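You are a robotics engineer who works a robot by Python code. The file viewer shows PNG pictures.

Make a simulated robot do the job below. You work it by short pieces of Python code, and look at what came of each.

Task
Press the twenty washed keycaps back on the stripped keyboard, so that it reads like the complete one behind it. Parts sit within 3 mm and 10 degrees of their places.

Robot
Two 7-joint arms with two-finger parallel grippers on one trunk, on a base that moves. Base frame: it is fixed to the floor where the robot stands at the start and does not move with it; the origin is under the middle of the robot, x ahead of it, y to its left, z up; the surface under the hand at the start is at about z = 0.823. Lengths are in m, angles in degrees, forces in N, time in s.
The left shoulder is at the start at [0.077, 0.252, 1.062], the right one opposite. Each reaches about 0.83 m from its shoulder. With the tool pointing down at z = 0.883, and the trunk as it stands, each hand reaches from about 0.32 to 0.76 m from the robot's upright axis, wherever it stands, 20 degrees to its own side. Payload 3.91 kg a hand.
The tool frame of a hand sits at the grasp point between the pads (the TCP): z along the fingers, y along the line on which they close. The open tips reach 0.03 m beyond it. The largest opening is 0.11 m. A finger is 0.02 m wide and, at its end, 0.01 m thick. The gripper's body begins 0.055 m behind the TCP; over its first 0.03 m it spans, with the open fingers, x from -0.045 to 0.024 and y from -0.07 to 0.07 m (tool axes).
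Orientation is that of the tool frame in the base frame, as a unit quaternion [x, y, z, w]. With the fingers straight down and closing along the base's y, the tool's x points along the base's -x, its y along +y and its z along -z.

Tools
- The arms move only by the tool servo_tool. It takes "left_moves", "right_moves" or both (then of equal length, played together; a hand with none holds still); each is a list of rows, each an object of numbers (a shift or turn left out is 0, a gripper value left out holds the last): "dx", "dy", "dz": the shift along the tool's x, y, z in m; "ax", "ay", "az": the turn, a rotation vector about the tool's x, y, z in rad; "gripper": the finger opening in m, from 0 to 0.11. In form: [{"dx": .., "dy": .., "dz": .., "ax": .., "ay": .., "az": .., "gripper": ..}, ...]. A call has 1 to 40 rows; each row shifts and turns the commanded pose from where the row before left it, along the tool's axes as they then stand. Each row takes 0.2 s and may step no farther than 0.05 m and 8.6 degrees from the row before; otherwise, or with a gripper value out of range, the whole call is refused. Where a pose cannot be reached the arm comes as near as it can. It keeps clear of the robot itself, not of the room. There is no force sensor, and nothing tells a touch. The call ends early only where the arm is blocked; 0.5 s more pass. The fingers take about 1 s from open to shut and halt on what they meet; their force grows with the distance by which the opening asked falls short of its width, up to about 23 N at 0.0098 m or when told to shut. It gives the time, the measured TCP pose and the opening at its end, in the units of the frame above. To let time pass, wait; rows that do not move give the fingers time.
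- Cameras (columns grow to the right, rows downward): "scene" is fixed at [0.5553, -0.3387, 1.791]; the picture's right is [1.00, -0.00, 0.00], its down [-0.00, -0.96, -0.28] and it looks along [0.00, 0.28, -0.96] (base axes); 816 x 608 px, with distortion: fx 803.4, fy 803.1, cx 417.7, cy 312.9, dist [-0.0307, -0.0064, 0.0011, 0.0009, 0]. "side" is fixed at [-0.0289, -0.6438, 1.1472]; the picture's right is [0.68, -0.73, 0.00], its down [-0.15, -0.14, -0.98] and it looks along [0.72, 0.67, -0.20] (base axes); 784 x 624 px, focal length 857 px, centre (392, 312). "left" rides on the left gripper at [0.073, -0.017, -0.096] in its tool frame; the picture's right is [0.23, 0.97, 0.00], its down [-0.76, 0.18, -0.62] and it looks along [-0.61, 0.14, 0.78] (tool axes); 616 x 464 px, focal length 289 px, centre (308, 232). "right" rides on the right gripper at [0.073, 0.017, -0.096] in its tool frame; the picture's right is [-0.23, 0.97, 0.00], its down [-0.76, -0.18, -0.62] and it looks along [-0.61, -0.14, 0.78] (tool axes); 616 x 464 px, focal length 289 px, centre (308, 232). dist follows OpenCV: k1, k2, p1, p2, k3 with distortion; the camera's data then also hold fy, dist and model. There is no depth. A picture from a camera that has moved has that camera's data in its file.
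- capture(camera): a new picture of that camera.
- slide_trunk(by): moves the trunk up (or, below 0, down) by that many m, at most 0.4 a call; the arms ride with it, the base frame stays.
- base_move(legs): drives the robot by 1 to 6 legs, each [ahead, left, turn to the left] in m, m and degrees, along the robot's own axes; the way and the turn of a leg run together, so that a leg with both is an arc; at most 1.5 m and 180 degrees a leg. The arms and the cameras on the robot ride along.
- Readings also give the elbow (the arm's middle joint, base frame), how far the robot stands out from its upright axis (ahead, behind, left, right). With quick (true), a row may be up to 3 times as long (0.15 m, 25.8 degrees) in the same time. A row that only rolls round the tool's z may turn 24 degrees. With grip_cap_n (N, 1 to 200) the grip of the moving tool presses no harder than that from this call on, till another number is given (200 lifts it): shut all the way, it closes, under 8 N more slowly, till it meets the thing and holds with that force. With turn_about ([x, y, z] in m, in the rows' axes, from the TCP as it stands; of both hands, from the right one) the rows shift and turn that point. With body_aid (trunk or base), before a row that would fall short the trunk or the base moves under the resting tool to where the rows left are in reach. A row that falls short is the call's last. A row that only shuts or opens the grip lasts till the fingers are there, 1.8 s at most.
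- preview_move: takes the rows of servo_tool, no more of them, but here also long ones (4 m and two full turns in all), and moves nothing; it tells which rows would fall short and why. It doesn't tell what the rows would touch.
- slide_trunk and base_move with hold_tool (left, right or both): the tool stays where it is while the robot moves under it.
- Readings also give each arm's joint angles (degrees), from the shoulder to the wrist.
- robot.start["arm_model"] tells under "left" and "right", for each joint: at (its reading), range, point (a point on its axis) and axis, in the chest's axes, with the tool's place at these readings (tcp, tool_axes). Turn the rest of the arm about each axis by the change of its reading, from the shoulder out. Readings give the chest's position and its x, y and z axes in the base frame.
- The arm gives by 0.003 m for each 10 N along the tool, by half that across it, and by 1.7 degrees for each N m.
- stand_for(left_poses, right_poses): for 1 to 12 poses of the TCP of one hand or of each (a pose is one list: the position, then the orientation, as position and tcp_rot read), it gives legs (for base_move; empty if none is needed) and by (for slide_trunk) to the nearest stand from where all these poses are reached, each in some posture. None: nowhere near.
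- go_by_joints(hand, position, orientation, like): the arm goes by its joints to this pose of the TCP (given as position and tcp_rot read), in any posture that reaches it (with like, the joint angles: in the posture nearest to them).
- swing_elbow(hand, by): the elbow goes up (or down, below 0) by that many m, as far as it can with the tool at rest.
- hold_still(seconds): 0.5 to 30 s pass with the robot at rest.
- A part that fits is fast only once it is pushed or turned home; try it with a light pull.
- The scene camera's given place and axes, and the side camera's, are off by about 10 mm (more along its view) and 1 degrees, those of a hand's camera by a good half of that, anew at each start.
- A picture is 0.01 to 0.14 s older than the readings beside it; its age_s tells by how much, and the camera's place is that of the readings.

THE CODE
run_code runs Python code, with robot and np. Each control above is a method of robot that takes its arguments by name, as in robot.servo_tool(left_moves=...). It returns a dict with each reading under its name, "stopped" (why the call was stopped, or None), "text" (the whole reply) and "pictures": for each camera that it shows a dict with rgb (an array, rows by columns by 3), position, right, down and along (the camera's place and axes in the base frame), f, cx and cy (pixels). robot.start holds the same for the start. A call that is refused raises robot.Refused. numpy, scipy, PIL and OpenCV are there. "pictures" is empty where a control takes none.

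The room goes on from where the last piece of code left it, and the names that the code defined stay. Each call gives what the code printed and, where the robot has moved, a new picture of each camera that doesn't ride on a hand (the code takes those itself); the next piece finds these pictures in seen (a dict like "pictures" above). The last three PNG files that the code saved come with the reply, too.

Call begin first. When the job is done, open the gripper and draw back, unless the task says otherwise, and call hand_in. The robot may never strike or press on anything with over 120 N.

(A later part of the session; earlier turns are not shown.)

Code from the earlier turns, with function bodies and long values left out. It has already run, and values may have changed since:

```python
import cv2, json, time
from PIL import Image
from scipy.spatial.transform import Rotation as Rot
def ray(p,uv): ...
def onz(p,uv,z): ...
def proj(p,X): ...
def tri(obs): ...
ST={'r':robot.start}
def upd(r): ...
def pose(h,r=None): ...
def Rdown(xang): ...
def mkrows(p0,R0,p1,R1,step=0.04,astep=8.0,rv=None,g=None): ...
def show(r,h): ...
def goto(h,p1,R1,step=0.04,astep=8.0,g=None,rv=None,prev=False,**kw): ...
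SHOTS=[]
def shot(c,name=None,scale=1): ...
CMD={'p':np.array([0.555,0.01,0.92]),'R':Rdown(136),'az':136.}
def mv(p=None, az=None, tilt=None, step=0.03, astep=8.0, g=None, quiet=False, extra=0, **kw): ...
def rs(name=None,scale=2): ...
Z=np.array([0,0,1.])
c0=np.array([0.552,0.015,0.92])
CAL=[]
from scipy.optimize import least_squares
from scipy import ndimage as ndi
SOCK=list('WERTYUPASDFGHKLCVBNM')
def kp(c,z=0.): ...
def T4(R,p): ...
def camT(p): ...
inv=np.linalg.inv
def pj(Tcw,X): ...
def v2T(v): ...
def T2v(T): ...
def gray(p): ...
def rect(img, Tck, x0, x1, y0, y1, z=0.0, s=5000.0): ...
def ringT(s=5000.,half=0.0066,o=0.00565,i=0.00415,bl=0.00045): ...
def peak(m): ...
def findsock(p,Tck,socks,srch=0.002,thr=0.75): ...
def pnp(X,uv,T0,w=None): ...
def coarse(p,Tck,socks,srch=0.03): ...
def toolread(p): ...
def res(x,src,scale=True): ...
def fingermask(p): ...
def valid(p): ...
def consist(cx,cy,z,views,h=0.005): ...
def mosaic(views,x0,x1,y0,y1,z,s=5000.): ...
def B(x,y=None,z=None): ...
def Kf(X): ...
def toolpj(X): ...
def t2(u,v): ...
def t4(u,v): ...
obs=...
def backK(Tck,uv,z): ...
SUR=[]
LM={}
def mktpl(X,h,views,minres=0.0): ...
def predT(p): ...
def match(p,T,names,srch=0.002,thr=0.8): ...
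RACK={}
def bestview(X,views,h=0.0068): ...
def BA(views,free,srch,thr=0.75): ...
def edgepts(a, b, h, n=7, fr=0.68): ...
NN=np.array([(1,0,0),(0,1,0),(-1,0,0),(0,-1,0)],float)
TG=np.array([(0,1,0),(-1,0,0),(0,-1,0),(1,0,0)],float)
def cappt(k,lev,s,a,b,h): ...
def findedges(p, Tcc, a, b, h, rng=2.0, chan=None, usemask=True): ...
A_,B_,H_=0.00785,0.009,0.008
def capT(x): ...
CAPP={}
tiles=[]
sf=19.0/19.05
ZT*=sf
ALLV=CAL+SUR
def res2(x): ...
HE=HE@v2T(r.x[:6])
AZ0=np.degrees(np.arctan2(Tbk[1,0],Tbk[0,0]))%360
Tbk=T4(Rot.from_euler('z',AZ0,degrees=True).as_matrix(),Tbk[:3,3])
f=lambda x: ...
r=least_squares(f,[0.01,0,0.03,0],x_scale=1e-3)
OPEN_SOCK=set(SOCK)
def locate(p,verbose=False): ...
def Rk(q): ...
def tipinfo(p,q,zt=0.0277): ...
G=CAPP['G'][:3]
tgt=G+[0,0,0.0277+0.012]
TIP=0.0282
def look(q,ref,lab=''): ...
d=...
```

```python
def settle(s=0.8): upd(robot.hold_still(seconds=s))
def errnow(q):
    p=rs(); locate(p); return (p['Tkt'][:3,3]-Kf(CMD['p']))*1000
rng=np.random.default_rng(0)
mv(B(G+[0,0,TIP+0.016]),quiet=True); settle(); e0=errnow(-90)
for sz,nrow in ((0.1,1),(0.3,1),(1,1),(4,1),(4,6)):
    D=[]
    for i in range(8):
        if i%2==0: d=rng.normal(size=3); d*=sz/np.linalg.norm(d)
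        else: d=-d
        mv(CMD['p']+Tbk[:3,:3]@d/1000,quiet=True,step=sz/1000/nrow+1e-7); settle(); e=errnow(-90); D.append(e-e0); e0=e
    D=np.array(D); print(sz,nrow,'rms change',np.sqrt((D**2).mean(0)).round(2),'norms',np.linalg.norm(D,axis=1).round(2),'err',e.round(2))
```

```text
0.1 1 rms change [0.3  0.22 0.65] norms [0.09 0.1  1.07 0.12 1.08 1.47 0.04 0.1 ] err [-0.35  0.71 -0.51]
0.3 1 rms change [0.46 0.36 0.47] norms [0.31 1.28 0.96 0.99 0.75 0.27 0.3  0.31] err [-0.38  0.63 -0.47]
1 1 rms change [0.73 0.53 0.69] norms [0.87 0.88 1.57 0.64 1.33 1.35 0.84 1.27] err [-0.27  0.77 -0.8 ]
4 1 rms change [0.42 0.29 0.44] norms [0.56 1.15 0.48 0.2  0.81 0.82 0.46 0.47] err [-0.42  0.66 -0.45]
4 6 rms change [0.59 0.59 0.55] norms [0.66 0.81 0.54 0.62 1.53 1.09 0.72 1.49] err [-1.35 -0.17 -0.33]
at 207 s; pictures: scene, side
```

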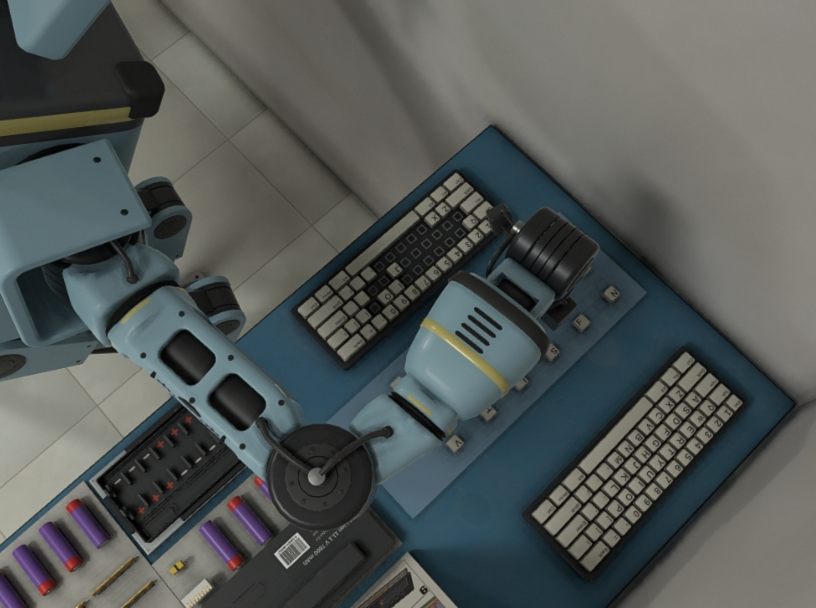

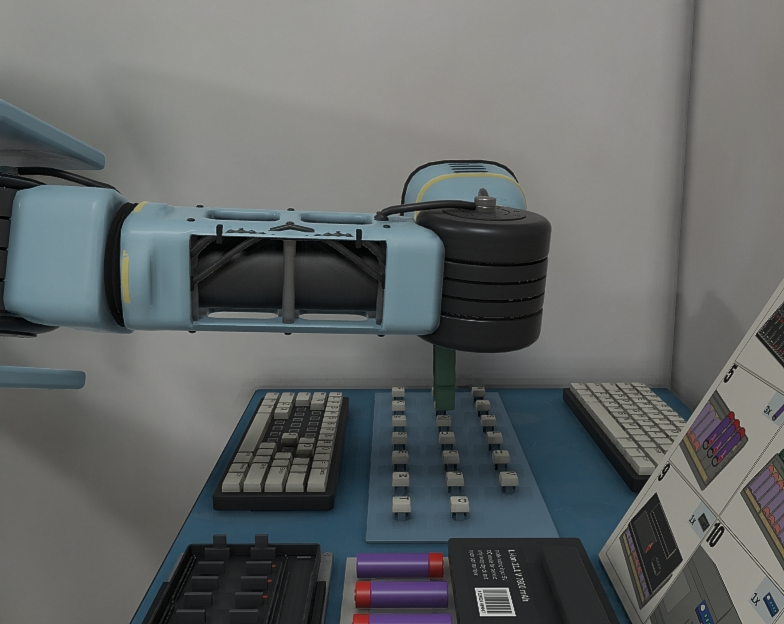

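```python
# re-anchor the tracked command on what the camera saw
def fE(x):
    E=T4(np.eye(3),c0)@v2T(x)@T4(np.eye(3),-c0); out=[]
    for p in ALLV:
        Tt=Tbk@inv(p['Tck'])@inv(HE); A=E@T4(p['cR'],p['cp'])
        out.append(np.r_[(Tt[:3,3]-A[:3,3])*1000,np.degrees(Rot.from_matrix(Tt[:3,:3]@A[:3,:3].T).as_rotvec())*5])
    return np.array(out)
r=least_squares(lambda x:fE(x).ravel(),np.zeros(6),loss='soft_l1',x_scale=0.01); print(np.degrees(r.x[:3]),r.x[3:]*1000,fE(r.x).std(0))
E=T4(np.eye(3),c0)@v2T(r.x)@T4(np.eye(3),-c0); A=E@T4(CMD['R'],CMD['p']); CMD['R']=A[:3,:3]; CMD['p']=A[:3,3]
CMD['az']=np.degrees(np.arctan2(A[1,0],A[0,0]))%360
RK=Tbk[:3,:3]
COR={'p':np.zeros(3),'r':np.zeros(3)}   # running estimates: seen minus commanded (keyboard frame; m, deg)
def cmdto(pt,q,off=None,step=0.03,g=None,rot=None,**kw):
    # put the tool point off (default: between the tips) at pt (keyboard frame)
    off=np.array([0,0,TIP]) if off is None else off
    rr=-COR['r']+(0 if rot is None else rot)
    Rg=Rk(q) if rot is None else Rot.from_rotvec(np.radians(rot)).as_matrix()@Rk(q)
    return mv(B(np.array(pt)-Rg@off-COR['p']),AZ0+q+rr[2],tilt=RK@np.array([rr[0],rr[1],0]),step=step,g=g,quiet=True,**kw)
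def see(pt,q,off=None,rot=None):
    off=np.array([0,0,TIP]) if off is None else off
    Rg=Rk(q) if rot is None else Rot.from_rotvec(np.radians(rot)).as_matrix()@Rk(q)
    p=rs(); T=locate(p); e=T[:3,:3]@off+T[:3,3]-pt; er=np.degrees(Rot.from_matrix(T[:3,:3]@Rg.T).as_rotvec())
    return p,e,er
def servo(pt,q,tol,off=None,rot=None,maxit=14,n0=0,verbose=True,step=0.02):
    # tol in tool x, y, z (mm)
    pt=np.array(pt,float); hist=[]
    for it in range(maxit):
        old=CMD['p'].copy()
        if it>0:
            o_=np.array([0,0,TIP]) if off is None else off
            if np.linalg.norm(B(pt-Rk(q)@o_-COR['p'])-old)<0.0005: mv(old+Z*0.0008,CMD['az'],tilt=np.degrees(Rot.from_matrix(CMD['R']@Rdown(CMD['az']).T).as_rotvec()),quiet=True)
        cmdto(pt,q,off,step=step,rot=rot); settle()
        p,e,er=see(pt,q,off,rot); et=Rk(q).T@e*1000; hist.append(et.round(2).tolist())
        if p['nlm']<3 or p['res']>0.3: raise RuntimeError('poor fix %d %.2f'%(p['nlm'],p['res']))
        good=np.all(np.abs(et)<=tol) and np.abs(er).max()<0.35
        COR['p']=COR['p']+e*max(1/(it+1+n0),0.3); 
        if not good: COR['r']=COR['r']+er*0.7*(np.abs(er).max()>0.08)
        if good: break
    if verbose: print('servo',len(hist),'tries, last',hist[-1],'rot',er.round(2),'lm',p['nlm'],'res %.2f'%p['res'],'' if good else 'NOT IN TOL '+str(hist))
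    return p,e,good
servo(G+[0,0,0.004],-90,[0.8,0.8,0.8])
p,e,good=servo(G+[0,0,-0.0038],-90,[0.6,0.22,0.3],n0=1,step=0.004)
def crop(p,name=None,box=(255,140,100,90),s=8,gain=1.6):
    x0,y0,w,h=box; a=cv2.resize(np.clip(p['rgb'][y0:y0+h,x0:x0+w]*gain,0,255).astype(np.uint8),None,fx=s,fy=s,interpolation=cv2.INTER_CUBIC)
    if name: Image.fromarray(a).save(name+'.png')
    return a
crop(p,'a'); print(COR)
```

```text
[ 0.0495 -0.2464  0.1903] [ 0.121  -0.7395 -0.6181] [1.0881 0.8846 0.9303 0.7915 0.8352 0.8428]
servo 6 tries, last [-0.24, -0.53, -0.51] rot [ 0.35  0.08 -0.09] lm 14 res 0.06 
servo 5 tries, last [0.2, 0.09, -0.28] rot [ 0.01  0.13 -0.06] lm 13 res 0.04 
{'p': array([-0.001 ,  0.0002, -0.0001]), 'r': array([-0.0161, -0.1157,  0.1156])}
at 224 s; pictures: scene, side, a.png
```

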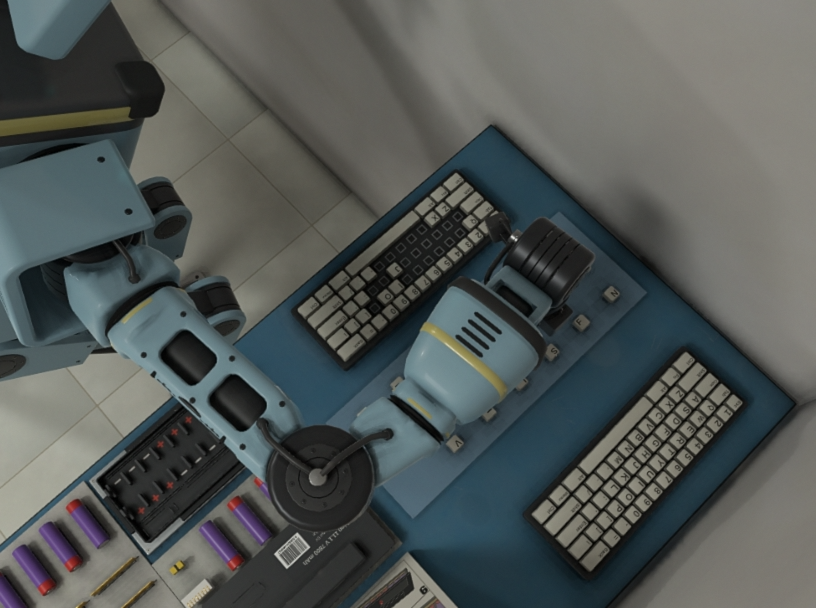

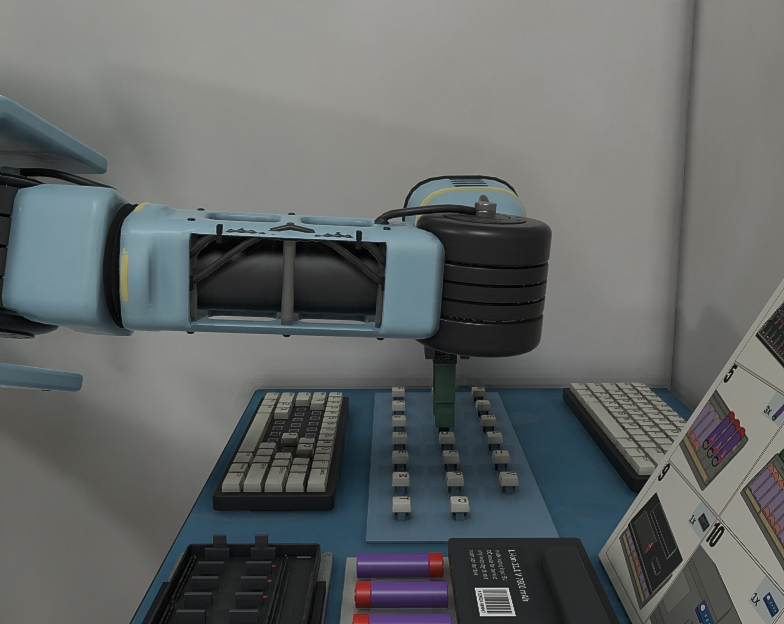

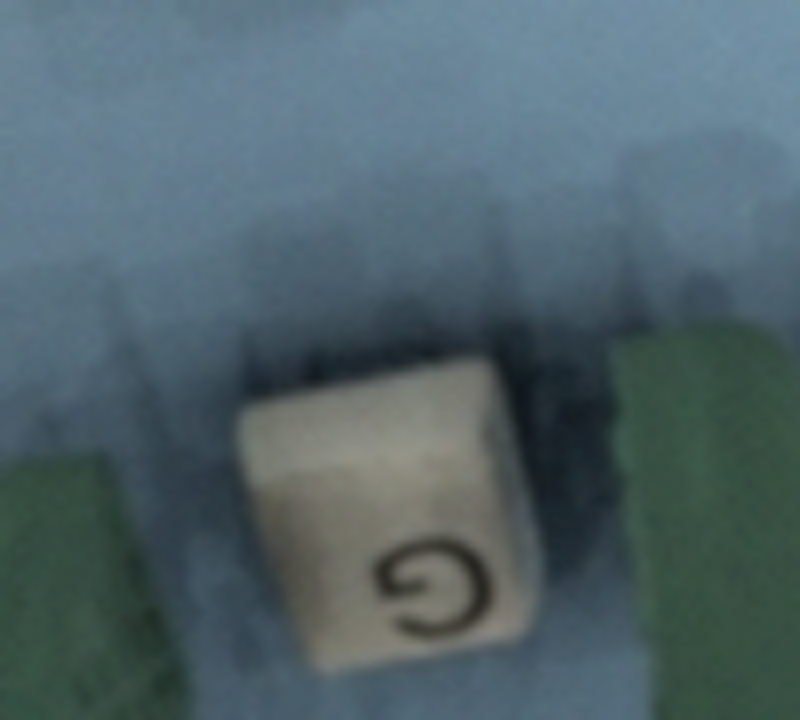

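```python
p0=p; Ttc0=inv(p0['Tkt'])@capT(CAPP['G']); print(Ttc0[:3,3]*1000)
LM['rG']['on']=False
r=upd(robot.servo_tool(right_moves=[dict(gripper=0.0)],grip_cap_n=10)); settle(); print(ST['r']['right_opening'])
p1=rs(); locate(p1); print('hand moved',(p1['Tkt'][:3,3]-p0['Tkt'][:3,3])*1000)
def draw(p,Ttc,box=(255,140,100,90),s=6,gain=1.6):
    a=crop(p,None,box,s,gain); T=inv(HE)@Ttc
    for X in [[sx*w,sy*w,z] for w,z in((0.0075,0),(0.00845,-0.008)) for sx in(-1,1) for sy in (-1,1)]:
        uv=(pj(T,X)[0]-box[:2]+0.5)*s-0.5; cv2.circle(a,tuple(int(round(v)) for v in uv),2,(255,0,0),-1)
    return a
Image.fromarray(np.hstack([draw(p0,Ttc0),draw(p1,Ttc0)])).save('a.png')
```

```text
[-0.2032 -0.0832 24.6767]
0.0143
hand moved [ 0.0051 -0.1818  2.1048]
at 226 s; pictures: scene, side, a.png
```

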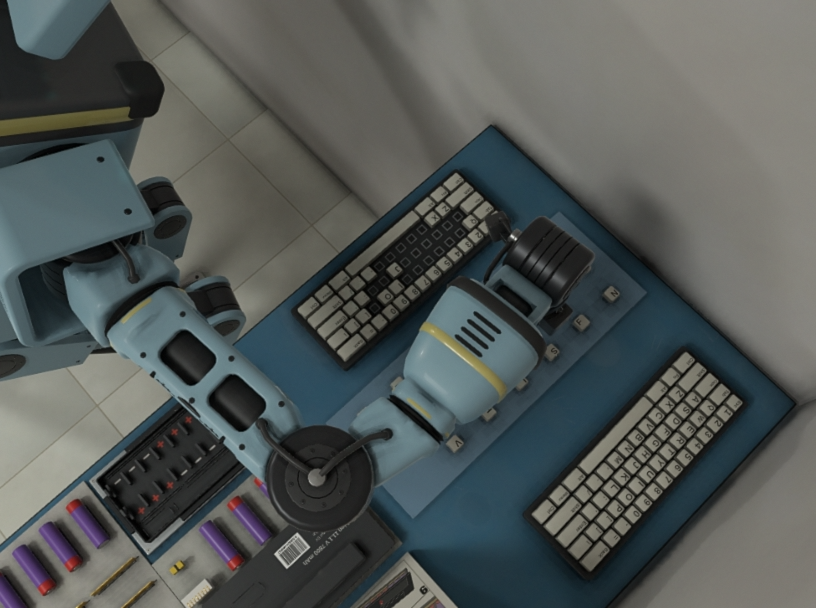

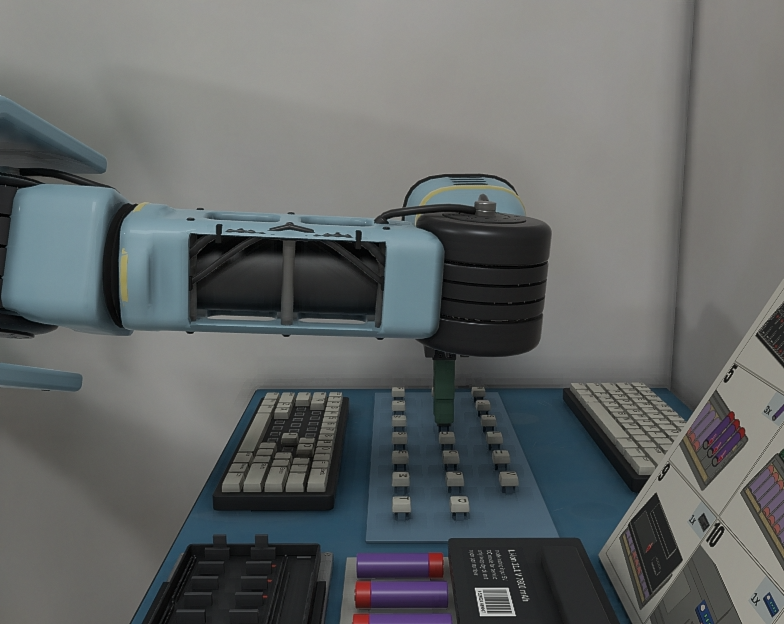

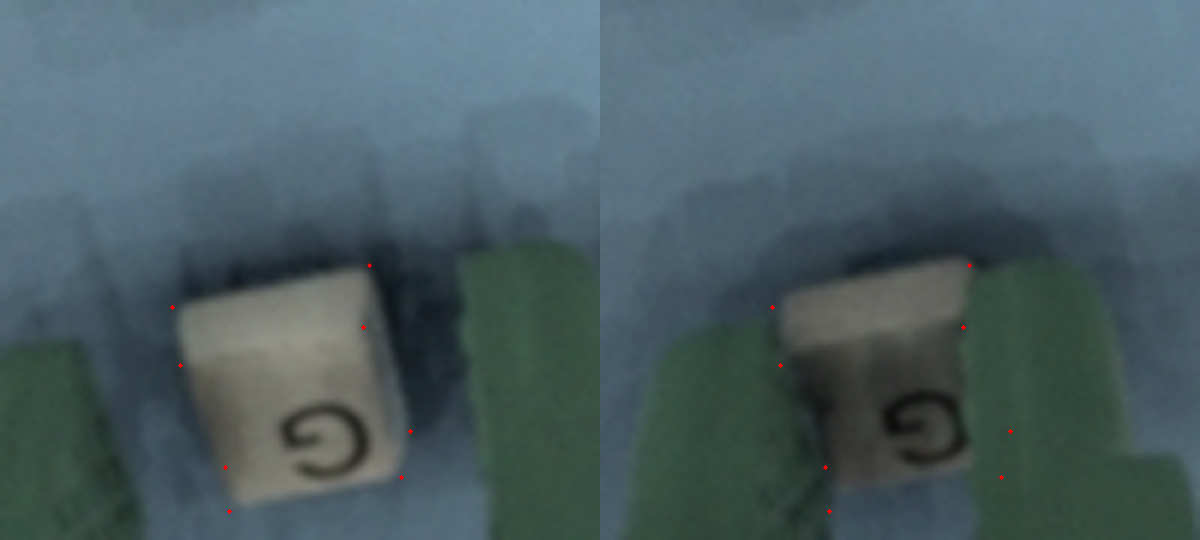

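```python
def grip(g,cap=None,wait=0.8):
    kw={} if cap is None else dict(grip_cap_n=cap)
    r=upd(robot.servo_tool(right_moves=[dict(gripper=g)],**kw)); settle(wait); return ST['r']['right_opening']
def rel(lab,ref):
    p=rs(); T=locate(p); print(lab,'tip',((T[:3,:3]@[0,0,TIP]+T[:3,3]-ref)*1000).round(2),'open',p['open'],'read z',round((Kf(p['tp'])[2]-TIP-ref[2])*1000,2),'lm',p['nlm']); return p
rel('closed',G); settle(2); rel('closed, later',G)
grip(0.03); p2=rel('open',G)
grip(0.022); p3=rel('22',G)
grip(0.03); p2=rel('open',G)
Image.fromarray(np.hstack([draw(p2,inv(p2['Tkt'])@capT(CAPP['G'])),draw(p3,inv(p3['Tkt'])@capT(CAPP['G']))])).save('a.png')
```

```text
closed tip [-0.16 -0.35 -1.42] open 0.0143 read z -2.39 lm 12
closed, later tip [-0.17 -0.35 -1.42] open 0.0143 read z -2.39 lm 12
open tip [-0.14 -0.31 -3.39] open 0.0304 read z -2.19 lm 13
22 tip [-0.13 -0.3  -3.32] open 0.0221 read z -2.19 lm 12
open tip [-0.15 -0.31 -3.33] open 0.0304 read z -2.19 lm 13
at 233 s; pictures: scene, side, a.png
```

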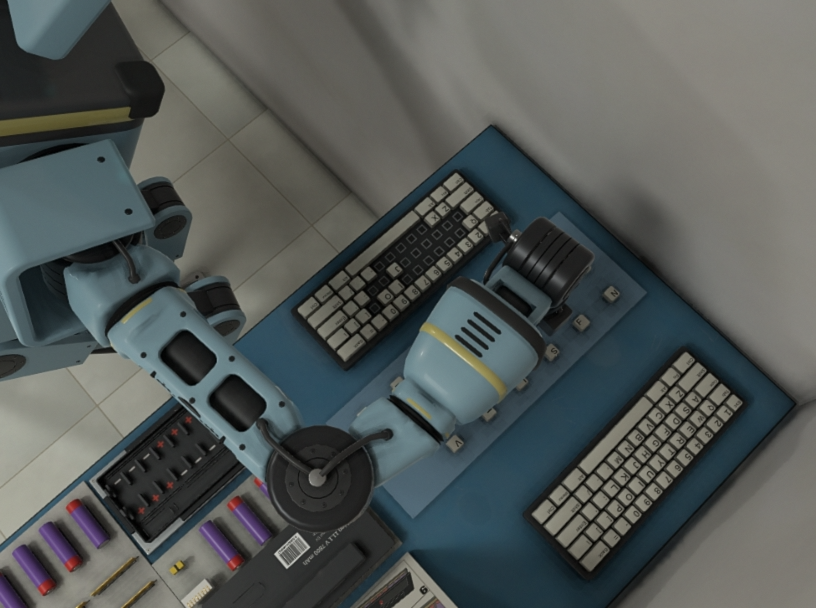

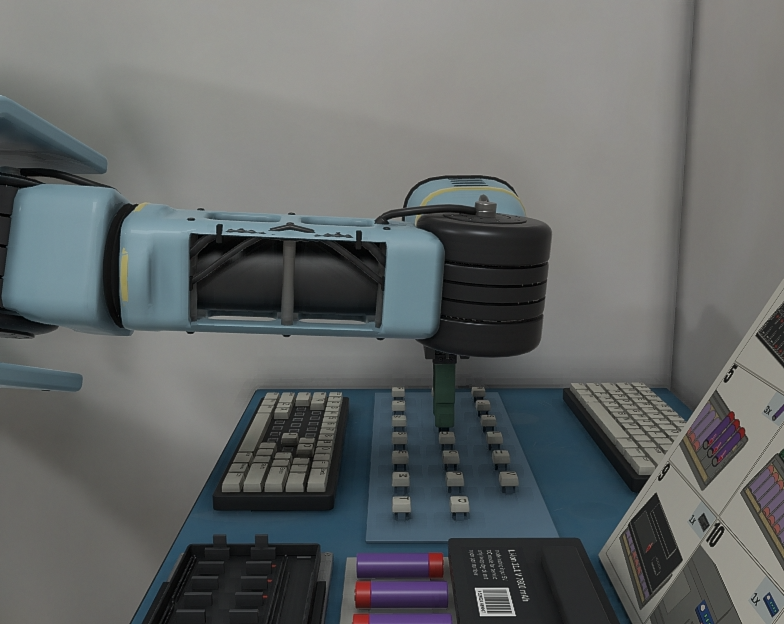

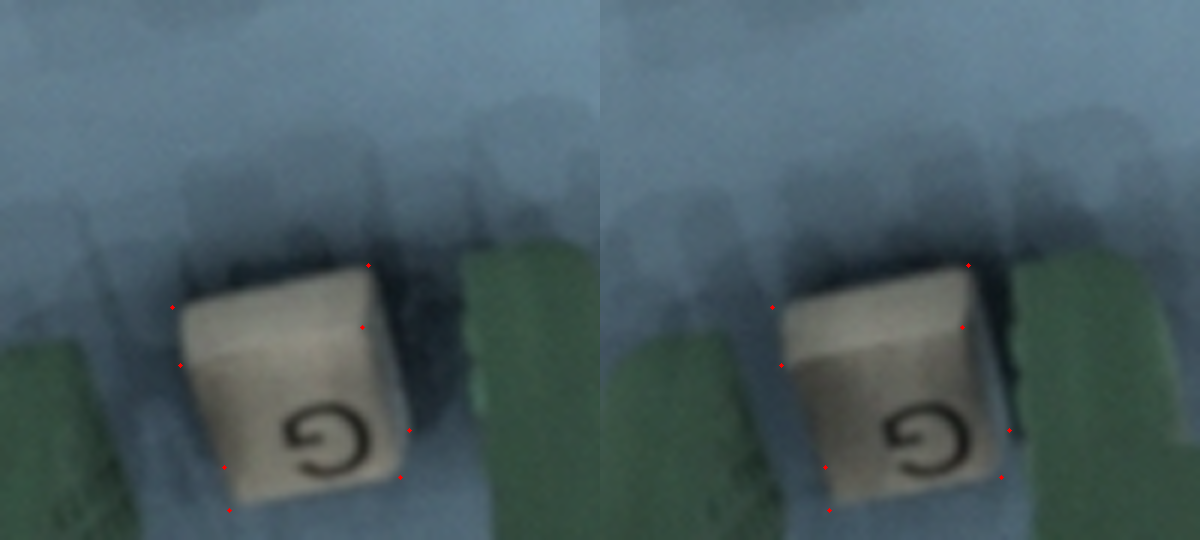

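```python
tiles=[]
for cap in (2,4,6):
    grip(0.0,cap,1.0); p=rel('cap %d'%cap,G); tiles.append(draw(p,inv(p['Tkt'])@capT(CAPP['G']),s=4))
    grip(0.024); rel('   open',G)
servo(G+[0,0,-0.0062],-90,[0.6,0.25,0.4],n0=2,step=0.004); rel('deep',G)
for cap in (3,6,10):
    grip(0.0,cap,1.0); p=rel('cap %d'%cap,G); tiles.append(draw(p,inv(p['Tkt'])@capT(CAPP['G']),s=4))
    grip(0.024); rel('   open',G)
Image.fromarray(np.vstack([np.hstack(tiles[:3]),np.hstack(tiles[3:])])).save('a.png')
```

```text
cap 2 tip [-0.03 -0.49 -4.07] open 0.0159 read z -4.29 lm 12
   open tip [ 0.   -0.48 -4.04] open 0.0237 read z -4.29 lm 12
cap 4 tip [ 0.   -0.5  -3.97] open 0.0162 read z -4.19 lm 12
   open tip [ 0.   -0.49 -3.97] open 0.024 read z -4.19 lm 12
cap 6 tip [ 0.   -0.5  -3.85] open 0.0156 read z -4.09 lm 12
   open tip [ 0.01 -0.5  -3.85] open 0.024 read z -4.09 lm 12
servo 7 tries, last [0.59, 0.18, -0.22] rot [ 0.   -0.   -0.18] lm 11 res 0.06 
deep tip [-0.18 -0.59 -5.98] open 0.024 read z -5.39 lm 11
cap 3 tip [-0.19 -0.61 -5.94] open 0.016 read z -5.39 lm 11
   open tip [-0.18 -0.61 -5.95] open 0.0244 read z -5.39 lm 11
cap 6 tip [-0.18 -0.61 -5.93] open 0.0158 read z -5.39 lm 11
   open tip [-0.19 -0.6  -5.95] open 0.024 read z -5.39 lm 11
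cap 10 tip [-0.18 -0.61 -5.94] open 0.0157 read z -5.39 lm 11
   open tip [-0.18 -0.6  -5.95] open 0.0255 read z -5.39 lm 11
at 266 s; pictures: scene, side, a.png
```

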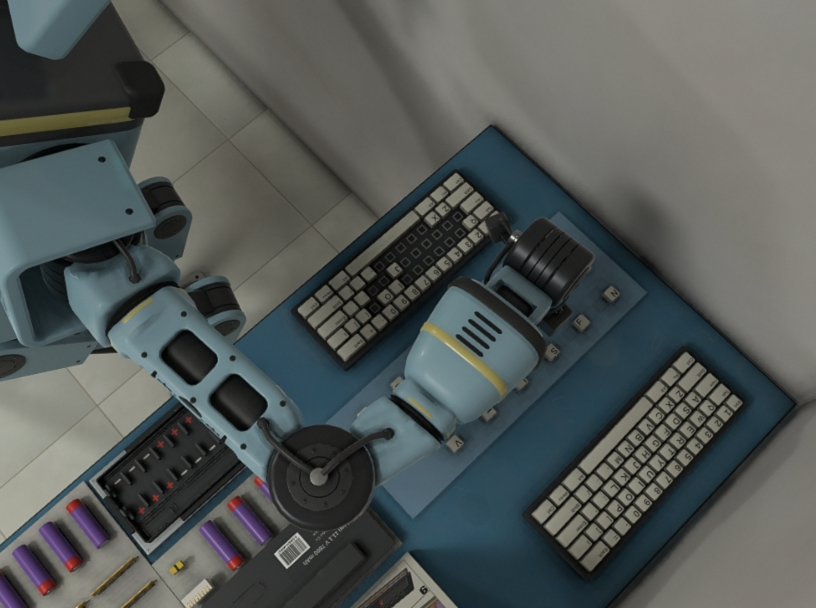

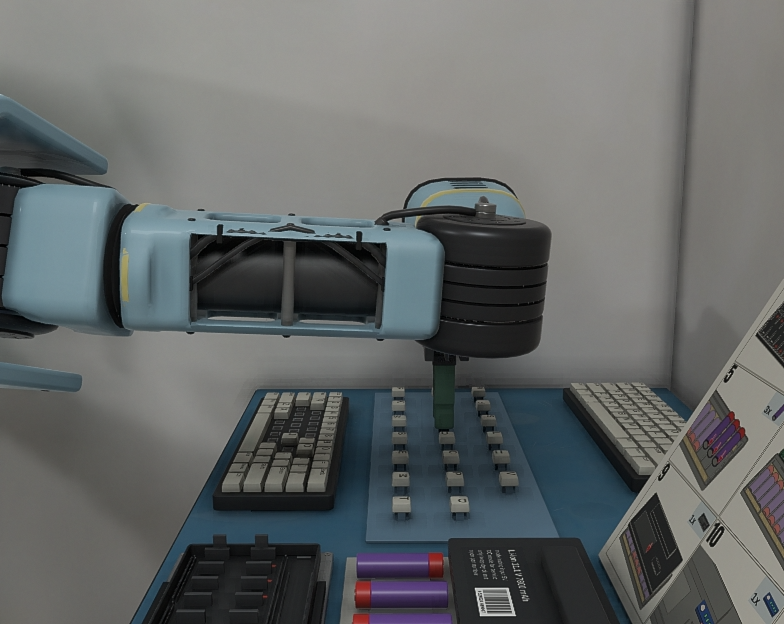

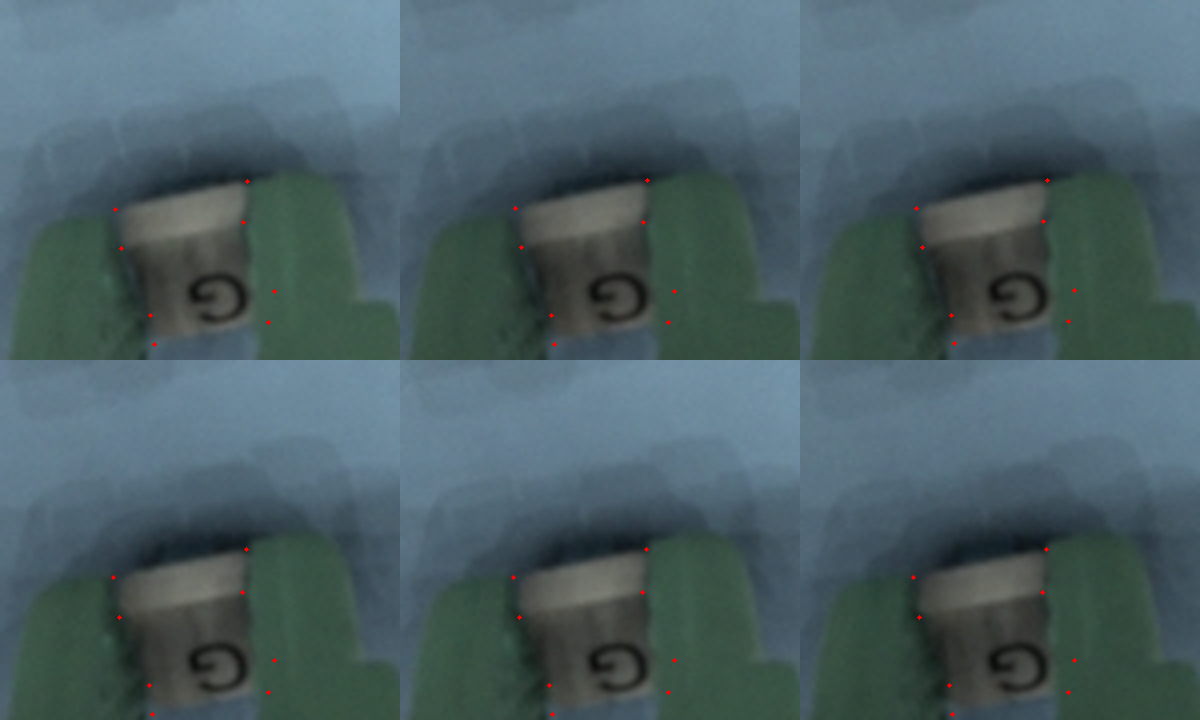

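```python
servo(G+[0,0.0002,-0.004],-90,[0.6,0.22,0.25],n0=2,step=0.004)
grip(0.0,6,1.0); p1=rel('closed',G); Ttc=inv(p1['Tkt'])@capT(CAPP['G']); print(Ttc[:3,3]*1000)
mv(CMD['p']+Z*0.02,tilt=RK@np.array([-COR['r'][0],-COR['r'][1],0]),step=0.01,quiet=True); settle()
p2=rel('lifted',G)
Image.fromarray(np.hstack([draw(p1,Ttc),draw(p2,Ttc)])).save('a.png')
sd=shot('side'); crop(sd,'b',(400,370,90,80),10,1.3)
```

```text
servo 9 tries, last [-0.32, 0.15, -0.15] rot [ 0.04 -0.01 -0.17] lm 12 res 0.07 
closed tip [-0.13  0.52 -3.74] open 0.016 read z -3.39 lm 12
[ 0.5192 -0.1321 24.458 ]
lifted tip [ 0.05 -1.35 16.  ] open 0.0 read z 17.11 lm 13
at 285 s; pictures: scene, side, a.png, b.png
```

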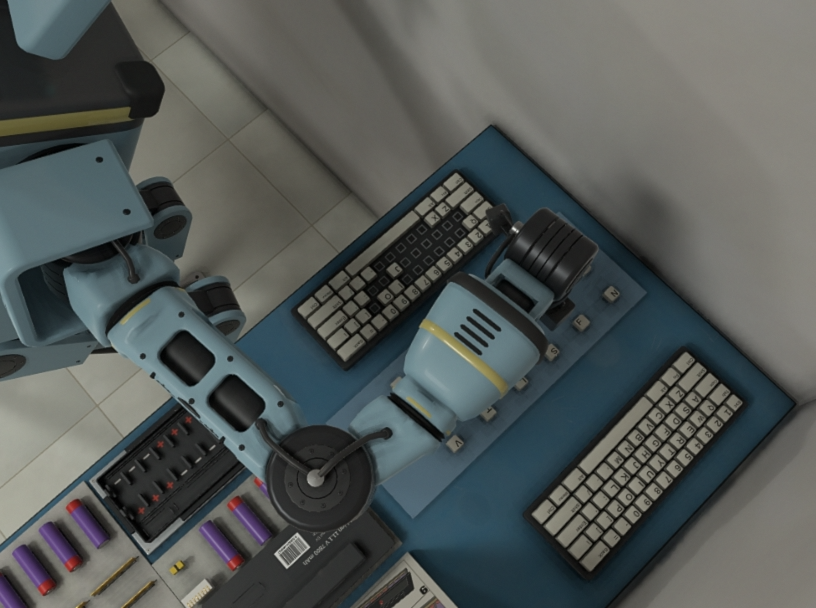

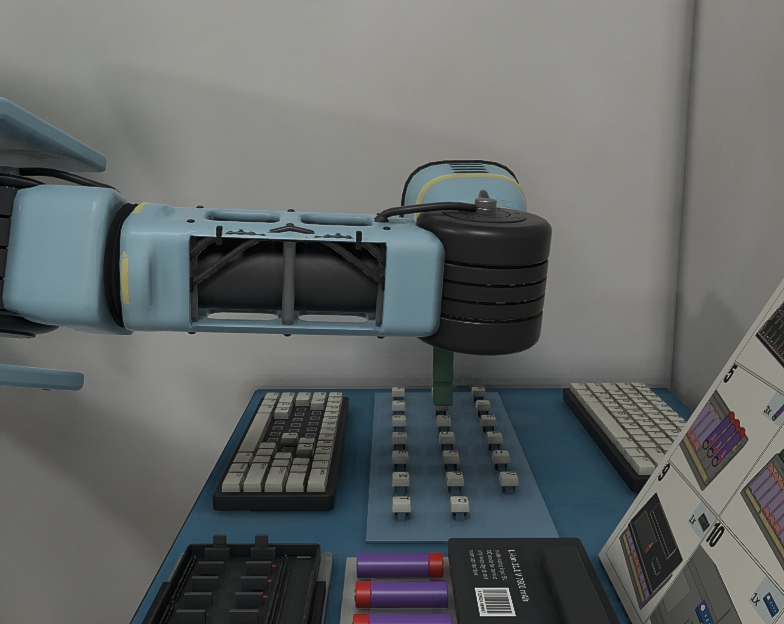

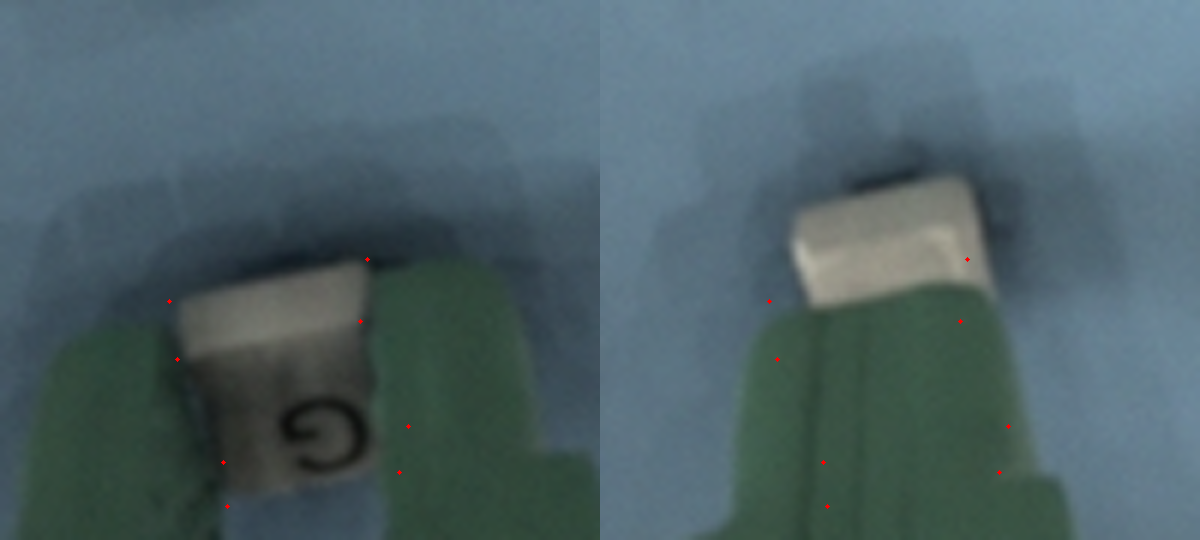

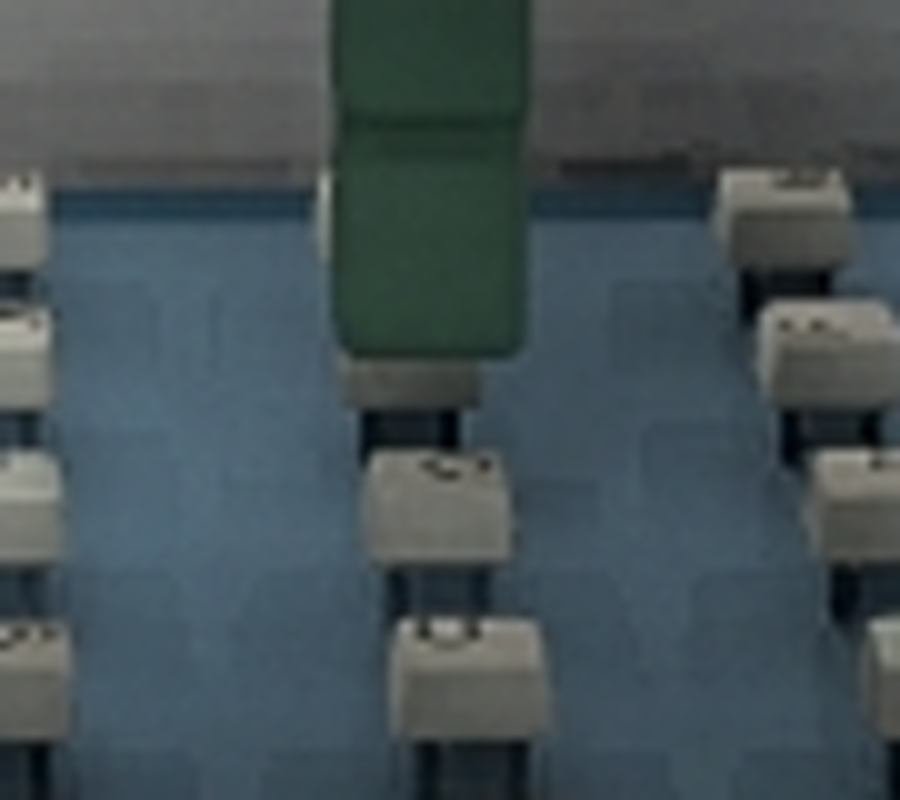

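```python
def nudge(d,step=0.03,wait=0.8,**kw):
    r=mv(CMD['p']+RK@np.array(d)/1000,tilt=np.degrees(Rot.from_matrix(CMD['R']@Rdown(CMD['az']).T).as_rotvec()),step=step,quiet=True,**kw)
    if wait: settle(wait)
def legend(p,c,Tcc,srch=0.004):
    # shift (mm, cap frame as on the rack) of the legend in the cap's top plane
    L=LM['r'+c]; o=L['X']-CAPP[c][:3]; h=L['h']; H=h+srch
    g=np.log(gray(p)+5); hp=lambda a:a-ndi.gaussian_filter(a,6)
    im=hp(rect(g,Tcc,o[0]-H,o[0]+H,o[1]-H,o[1]+H,0))
    t=hp(L['t']); m=ndi.binary_dilation(t<0.35*t.min(),iterations=3); m[:3]=0;m[-3:]=0;m[:,:3]=0;m[:,-3:]=0
    xs=o[0]-h+np.arange(t.shape[1])/5000; ys=o[1]+h-np.arange(t.shape[0])/5000; XX,YY=np.meshgrid(xs,ys)
    uv=pj(Tcc,np.c_[XX.ravel(),YY.ravel(),0*XX.ravel()])
    rgb=p['rgb'].astype(float); gm=ndi.binary_dilation((rgb[...,1]>rgb[...,0]*1.2+2)&(rgb[...,1]>rgb[...,2]*1.05),iterations=2)
    m&=(ndi.map_coordinates(gm.astype(float),[uv[:,1],uv[:,0]],order=1,mode='nearest')<0.3).reshape(t.shape)
    if m.sum()<60: return None
    pk=peak(np.nan_to_num(cv2.matchTemplate(im.astype(np.float32),t.astype(np.float32),cv2.TM_CCOEFF_NORMED,mask=m.astype(np.float32))))
    return None if pk is None else np.array([pk[0]/5,-pk[1]/5,pk[2]])
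grip(0.026,6)
servo(G+[0,0,0.004],-90,[1,1,1],n0=2)
p=SHOTS[-1]; print('G on rack',legend(p,'G',p['Tck']@capT(CAPP['G'])))
servo(G+[0,0.0002,-0.0065],-90,[0.5,0.25,0.4],n0=2,step=0.004)
grip(0.0,6,1.0); grip(0.0,10); p1=rel('closed',G); Ttc=inv(p1['Tkt'])@capT(CAPP['G']); print(Ttc[:3,3]*1000,legend(p1,'G',inv(HE)@Ttc))
tiles=[draw(p1,Ttc,s=4)]
for i in range(5):
    nudge([0,0,1.5]); p=rel('up',G); lg=legend(p,'G',inv(HE)@Ttc); print('     cmd z',round((Kf(CMD['p'])[2]+COR['p'][2]-TIP-G[2])*1000,2),'legend',lg); tiles.append(draw(p,Ttc,s=4))
    if lg is None or abs(lg[1])>1.2: break
while len(tiles)<6: tiles.append(tiles[0]*0)
Image.fromarray(np.vstack([np.hstack(tiles[:3]),np.hstack(tiles[3:])])).save('a.png')
```

```text
servo 2 tries, last [-0.12, -0.03, 0.15] rot [ 0.02  0.06 -0.15] lm 13 res 0.08 
G on rack [ 0.1956 -0.0273  0.9696]
servo 8 tries, last [-0.09, -0.23, 0.17] rot [0.16 0.21 0.04] lm 11 res 0.07 
closed tip [ 0.29  0.22 -6.05] open 0.0157 read z -6.19 lm 11
[ 0.2248  0.2859 22.1451] [ 0.3226 -0.1367  0.9473]
up tip [ 0.41  0.25 -4.98] open 0.0157 read z -5.19 lm 12
     cmd z -5.05 legend [ 0.3254 -0.143   0.9493]
up tip [ 0.11  0.72 -3.49] open 0.0157 read z -3.09 lm 12
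     cmd z -3.55 legend [ 0.3153 -0.1437  0.9462]
up tip [ 0.19  0.79 -2.06] open 0.0157 read z -1.39 lm 12
     cmd z -2.05 legend [ 0.3175 -0.1436  0.9478]
up tip [-0.57  1.22 -0.38] open 0.0157 read z -0.49 lm 12
     cmd z -0.55 legend [ 0.314  -0.137   0.9447]
up tip [0.2  0.59 0.59] open 0.0157 read z 0.21 lm 13
     cmd z 0.95 legend [ 0.318  -0.141   0.9421]
at 314 s; pictures: scene, side, a.png
```

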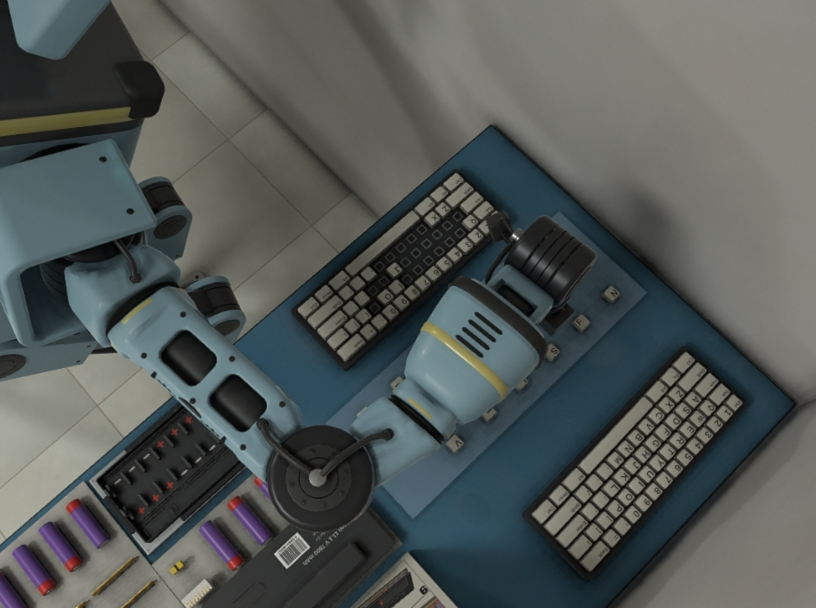

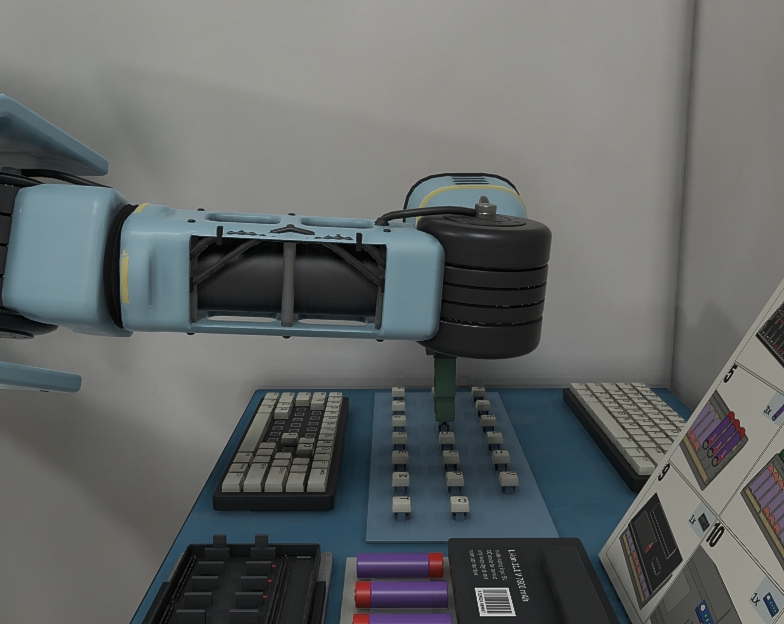

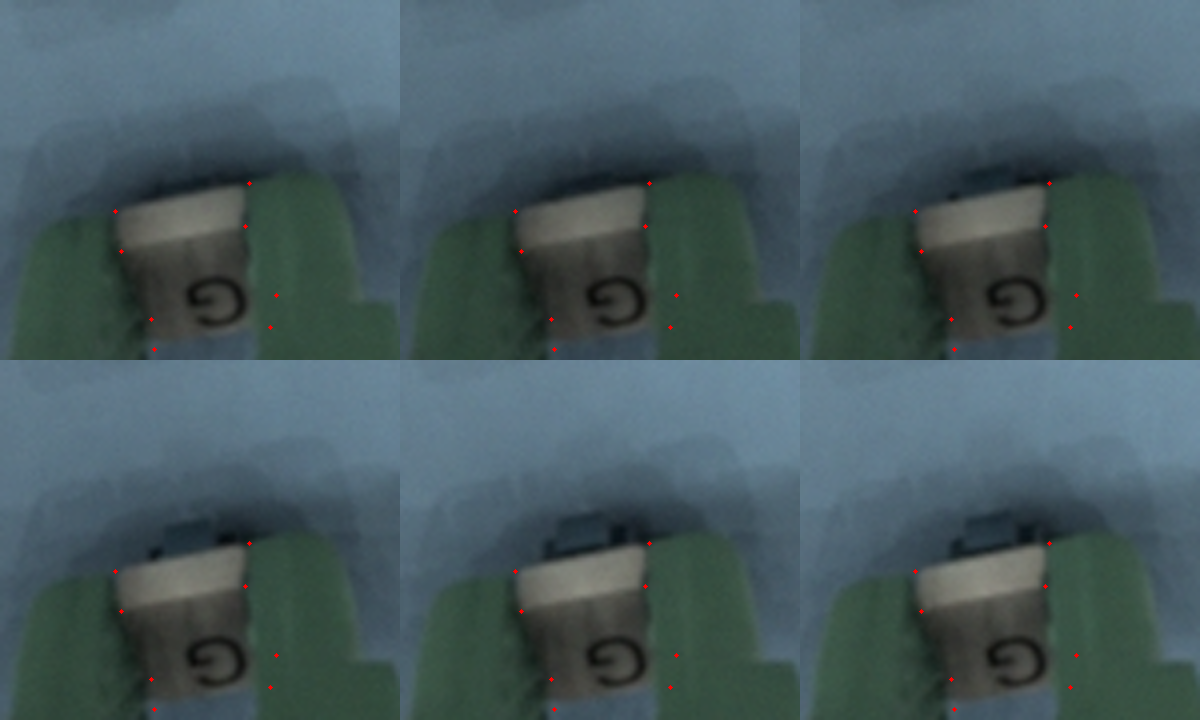

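```python
nudge([0,0,4],step=0.001); nudge([0,0,25],step=0.01)
cmdto([0.12,0.07,0.045],-180); settle()
p=rs(); T=locate(p); print(legend(p,'G',inv(HE)@Ttc),p['nlm'],T[:3,3],p['open'])
sd=shot('side'); uv=proj(sd,B(0.12,0.07,0.04))[0]; print(uv)
a=crop(sd,'b',(int(uv[0])-40,int(uv[1])-40,80,80),12,1.4)
```

```text
[ 0.3771 -0.1729  0.9603] 22 [0.1208 0.0702 0.0729] 0.0157
[342.9531 436.0671]
at 321 s; pictures: scene, side, b.png
```

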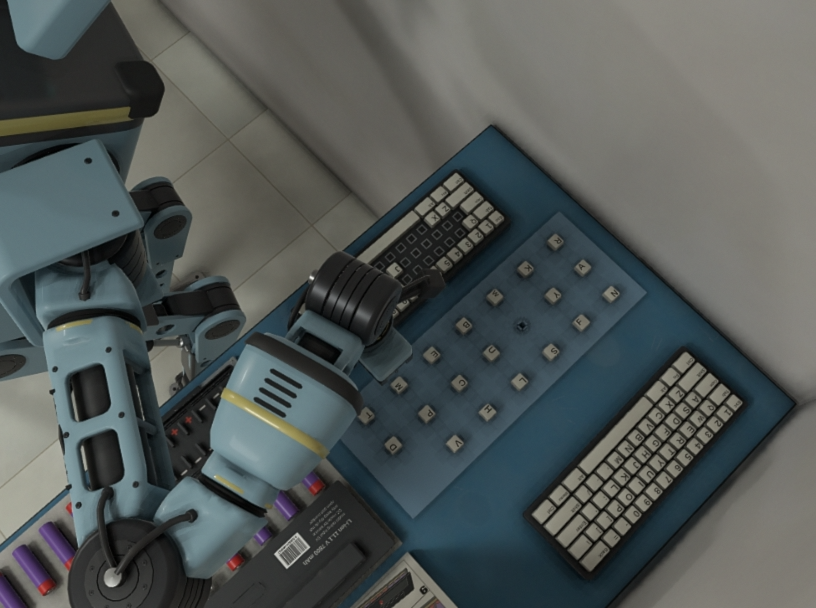

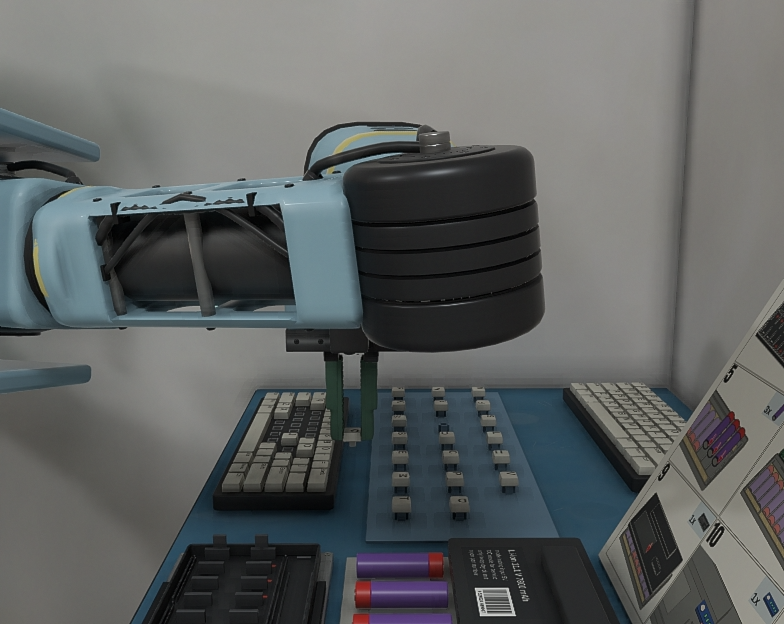

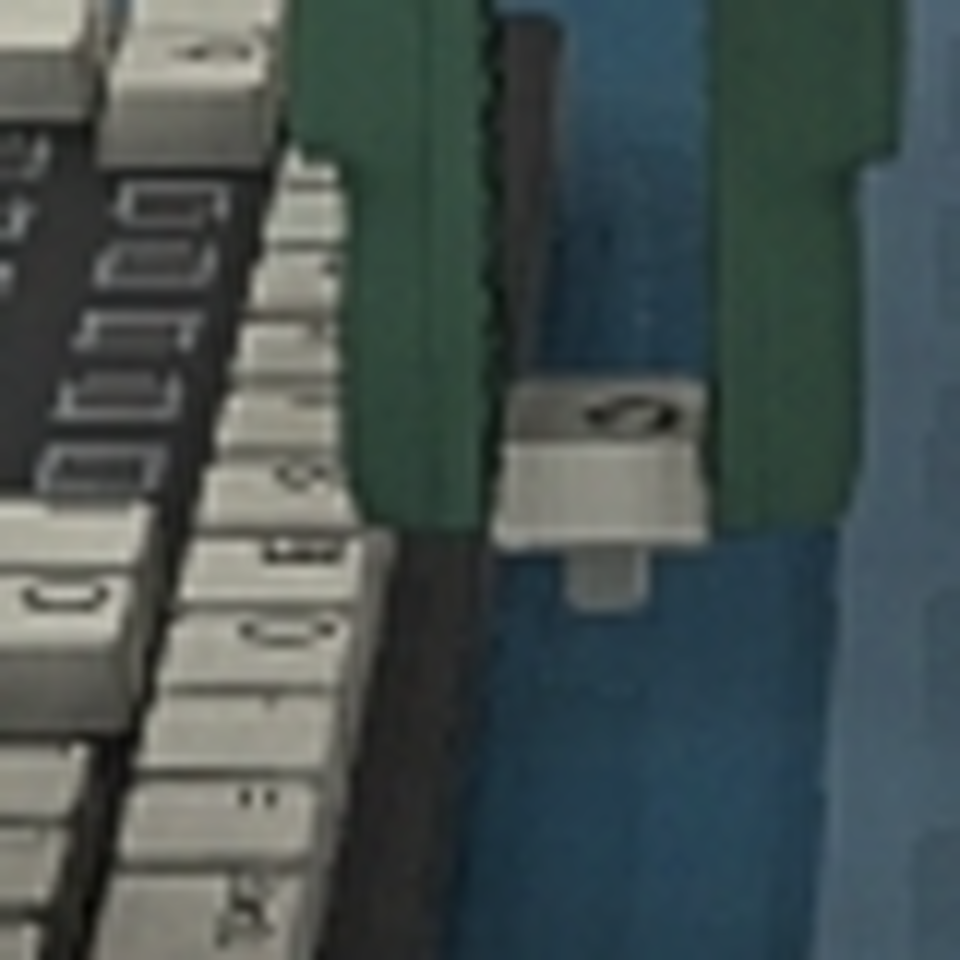

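```python
def inhand(p,c,Ttc):
    lg=legend(p,c,inv(HE)@Ttc)
    if lg is None: return None,None
    return (Ttc@np.r_[lg[0]/1000,lg[1]/1000,0,1])[:3],lg
SG=kp('G')
cmdto(SG+[0,0,0.04],-90); settle()
p=rs(); off,lg=inhand(p,'G',Ttc); print(off*1000,lg)
servo(SG+[0,0,0.026],-90,[1,1,1],off=off)
p,e,good=servo(SG+[0,0,0.017],-90,[0.25,0.25,0.5],off=off,n0=1,step=0.005)
tiles=[draw(p,Ttc,s=4)]
for z in (0.0145,0.013,0.0115):
    cmdto(SG+[0,0,z],-90,off=off); settle(); p,e,er=see(SG+[0,0,z],-90,off); o2,lg=inhand(p,'G',Ttc)
    print(z,'err',(e*1000).round(2),er.round(2),'slip',((o2-off)*1000).round(2),lg[2].round(2),p['open'],p['nlm'])
    tiles.append(draw(p,Ttc,s=4)); COR['p'][:2]+=0.5*e[:2]
    if e[2]>0.0012 or np.linalg.norm(o2-off)>0.0003: break
Image.fromarray(np.hstack(tiles)).save('a.png'); rs('b',2)
```

```text
[ 0.3993 -0.0306 22.1453] [ 0.3157 -0.1758  0.9438]
servo 2 tries, last [0.12, 0.89, -0.75] rot [ 0.01  0.04 -0.05] lm 35 res 0.10 
servo 4 tries, last [-0.2, 0.22, -0.35] rot [ 0.02  0.04 -0.06] lm 35 res 0.10 
0.0145 err [-0.91 -0.53 -0.17] [ 0.02  0.04 -0.05] slip [-0.01  0.   -0.  ] 0.95 0.0157 36
0.013 err [-0.21  0.23 -0.09] [ 0.03  0.03 -0.06] slip [-0.02 -0.01 -0.  ] 0.95 0.0157 34
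0.0115 err [-0.19  0.22  0.38] [ 0.03  0.03 -0.05] slip [-0.02 -0.   -0.  ] 0.95 0.0157 33
at 338 s; pictures: scene, side, a.png, b.png
```

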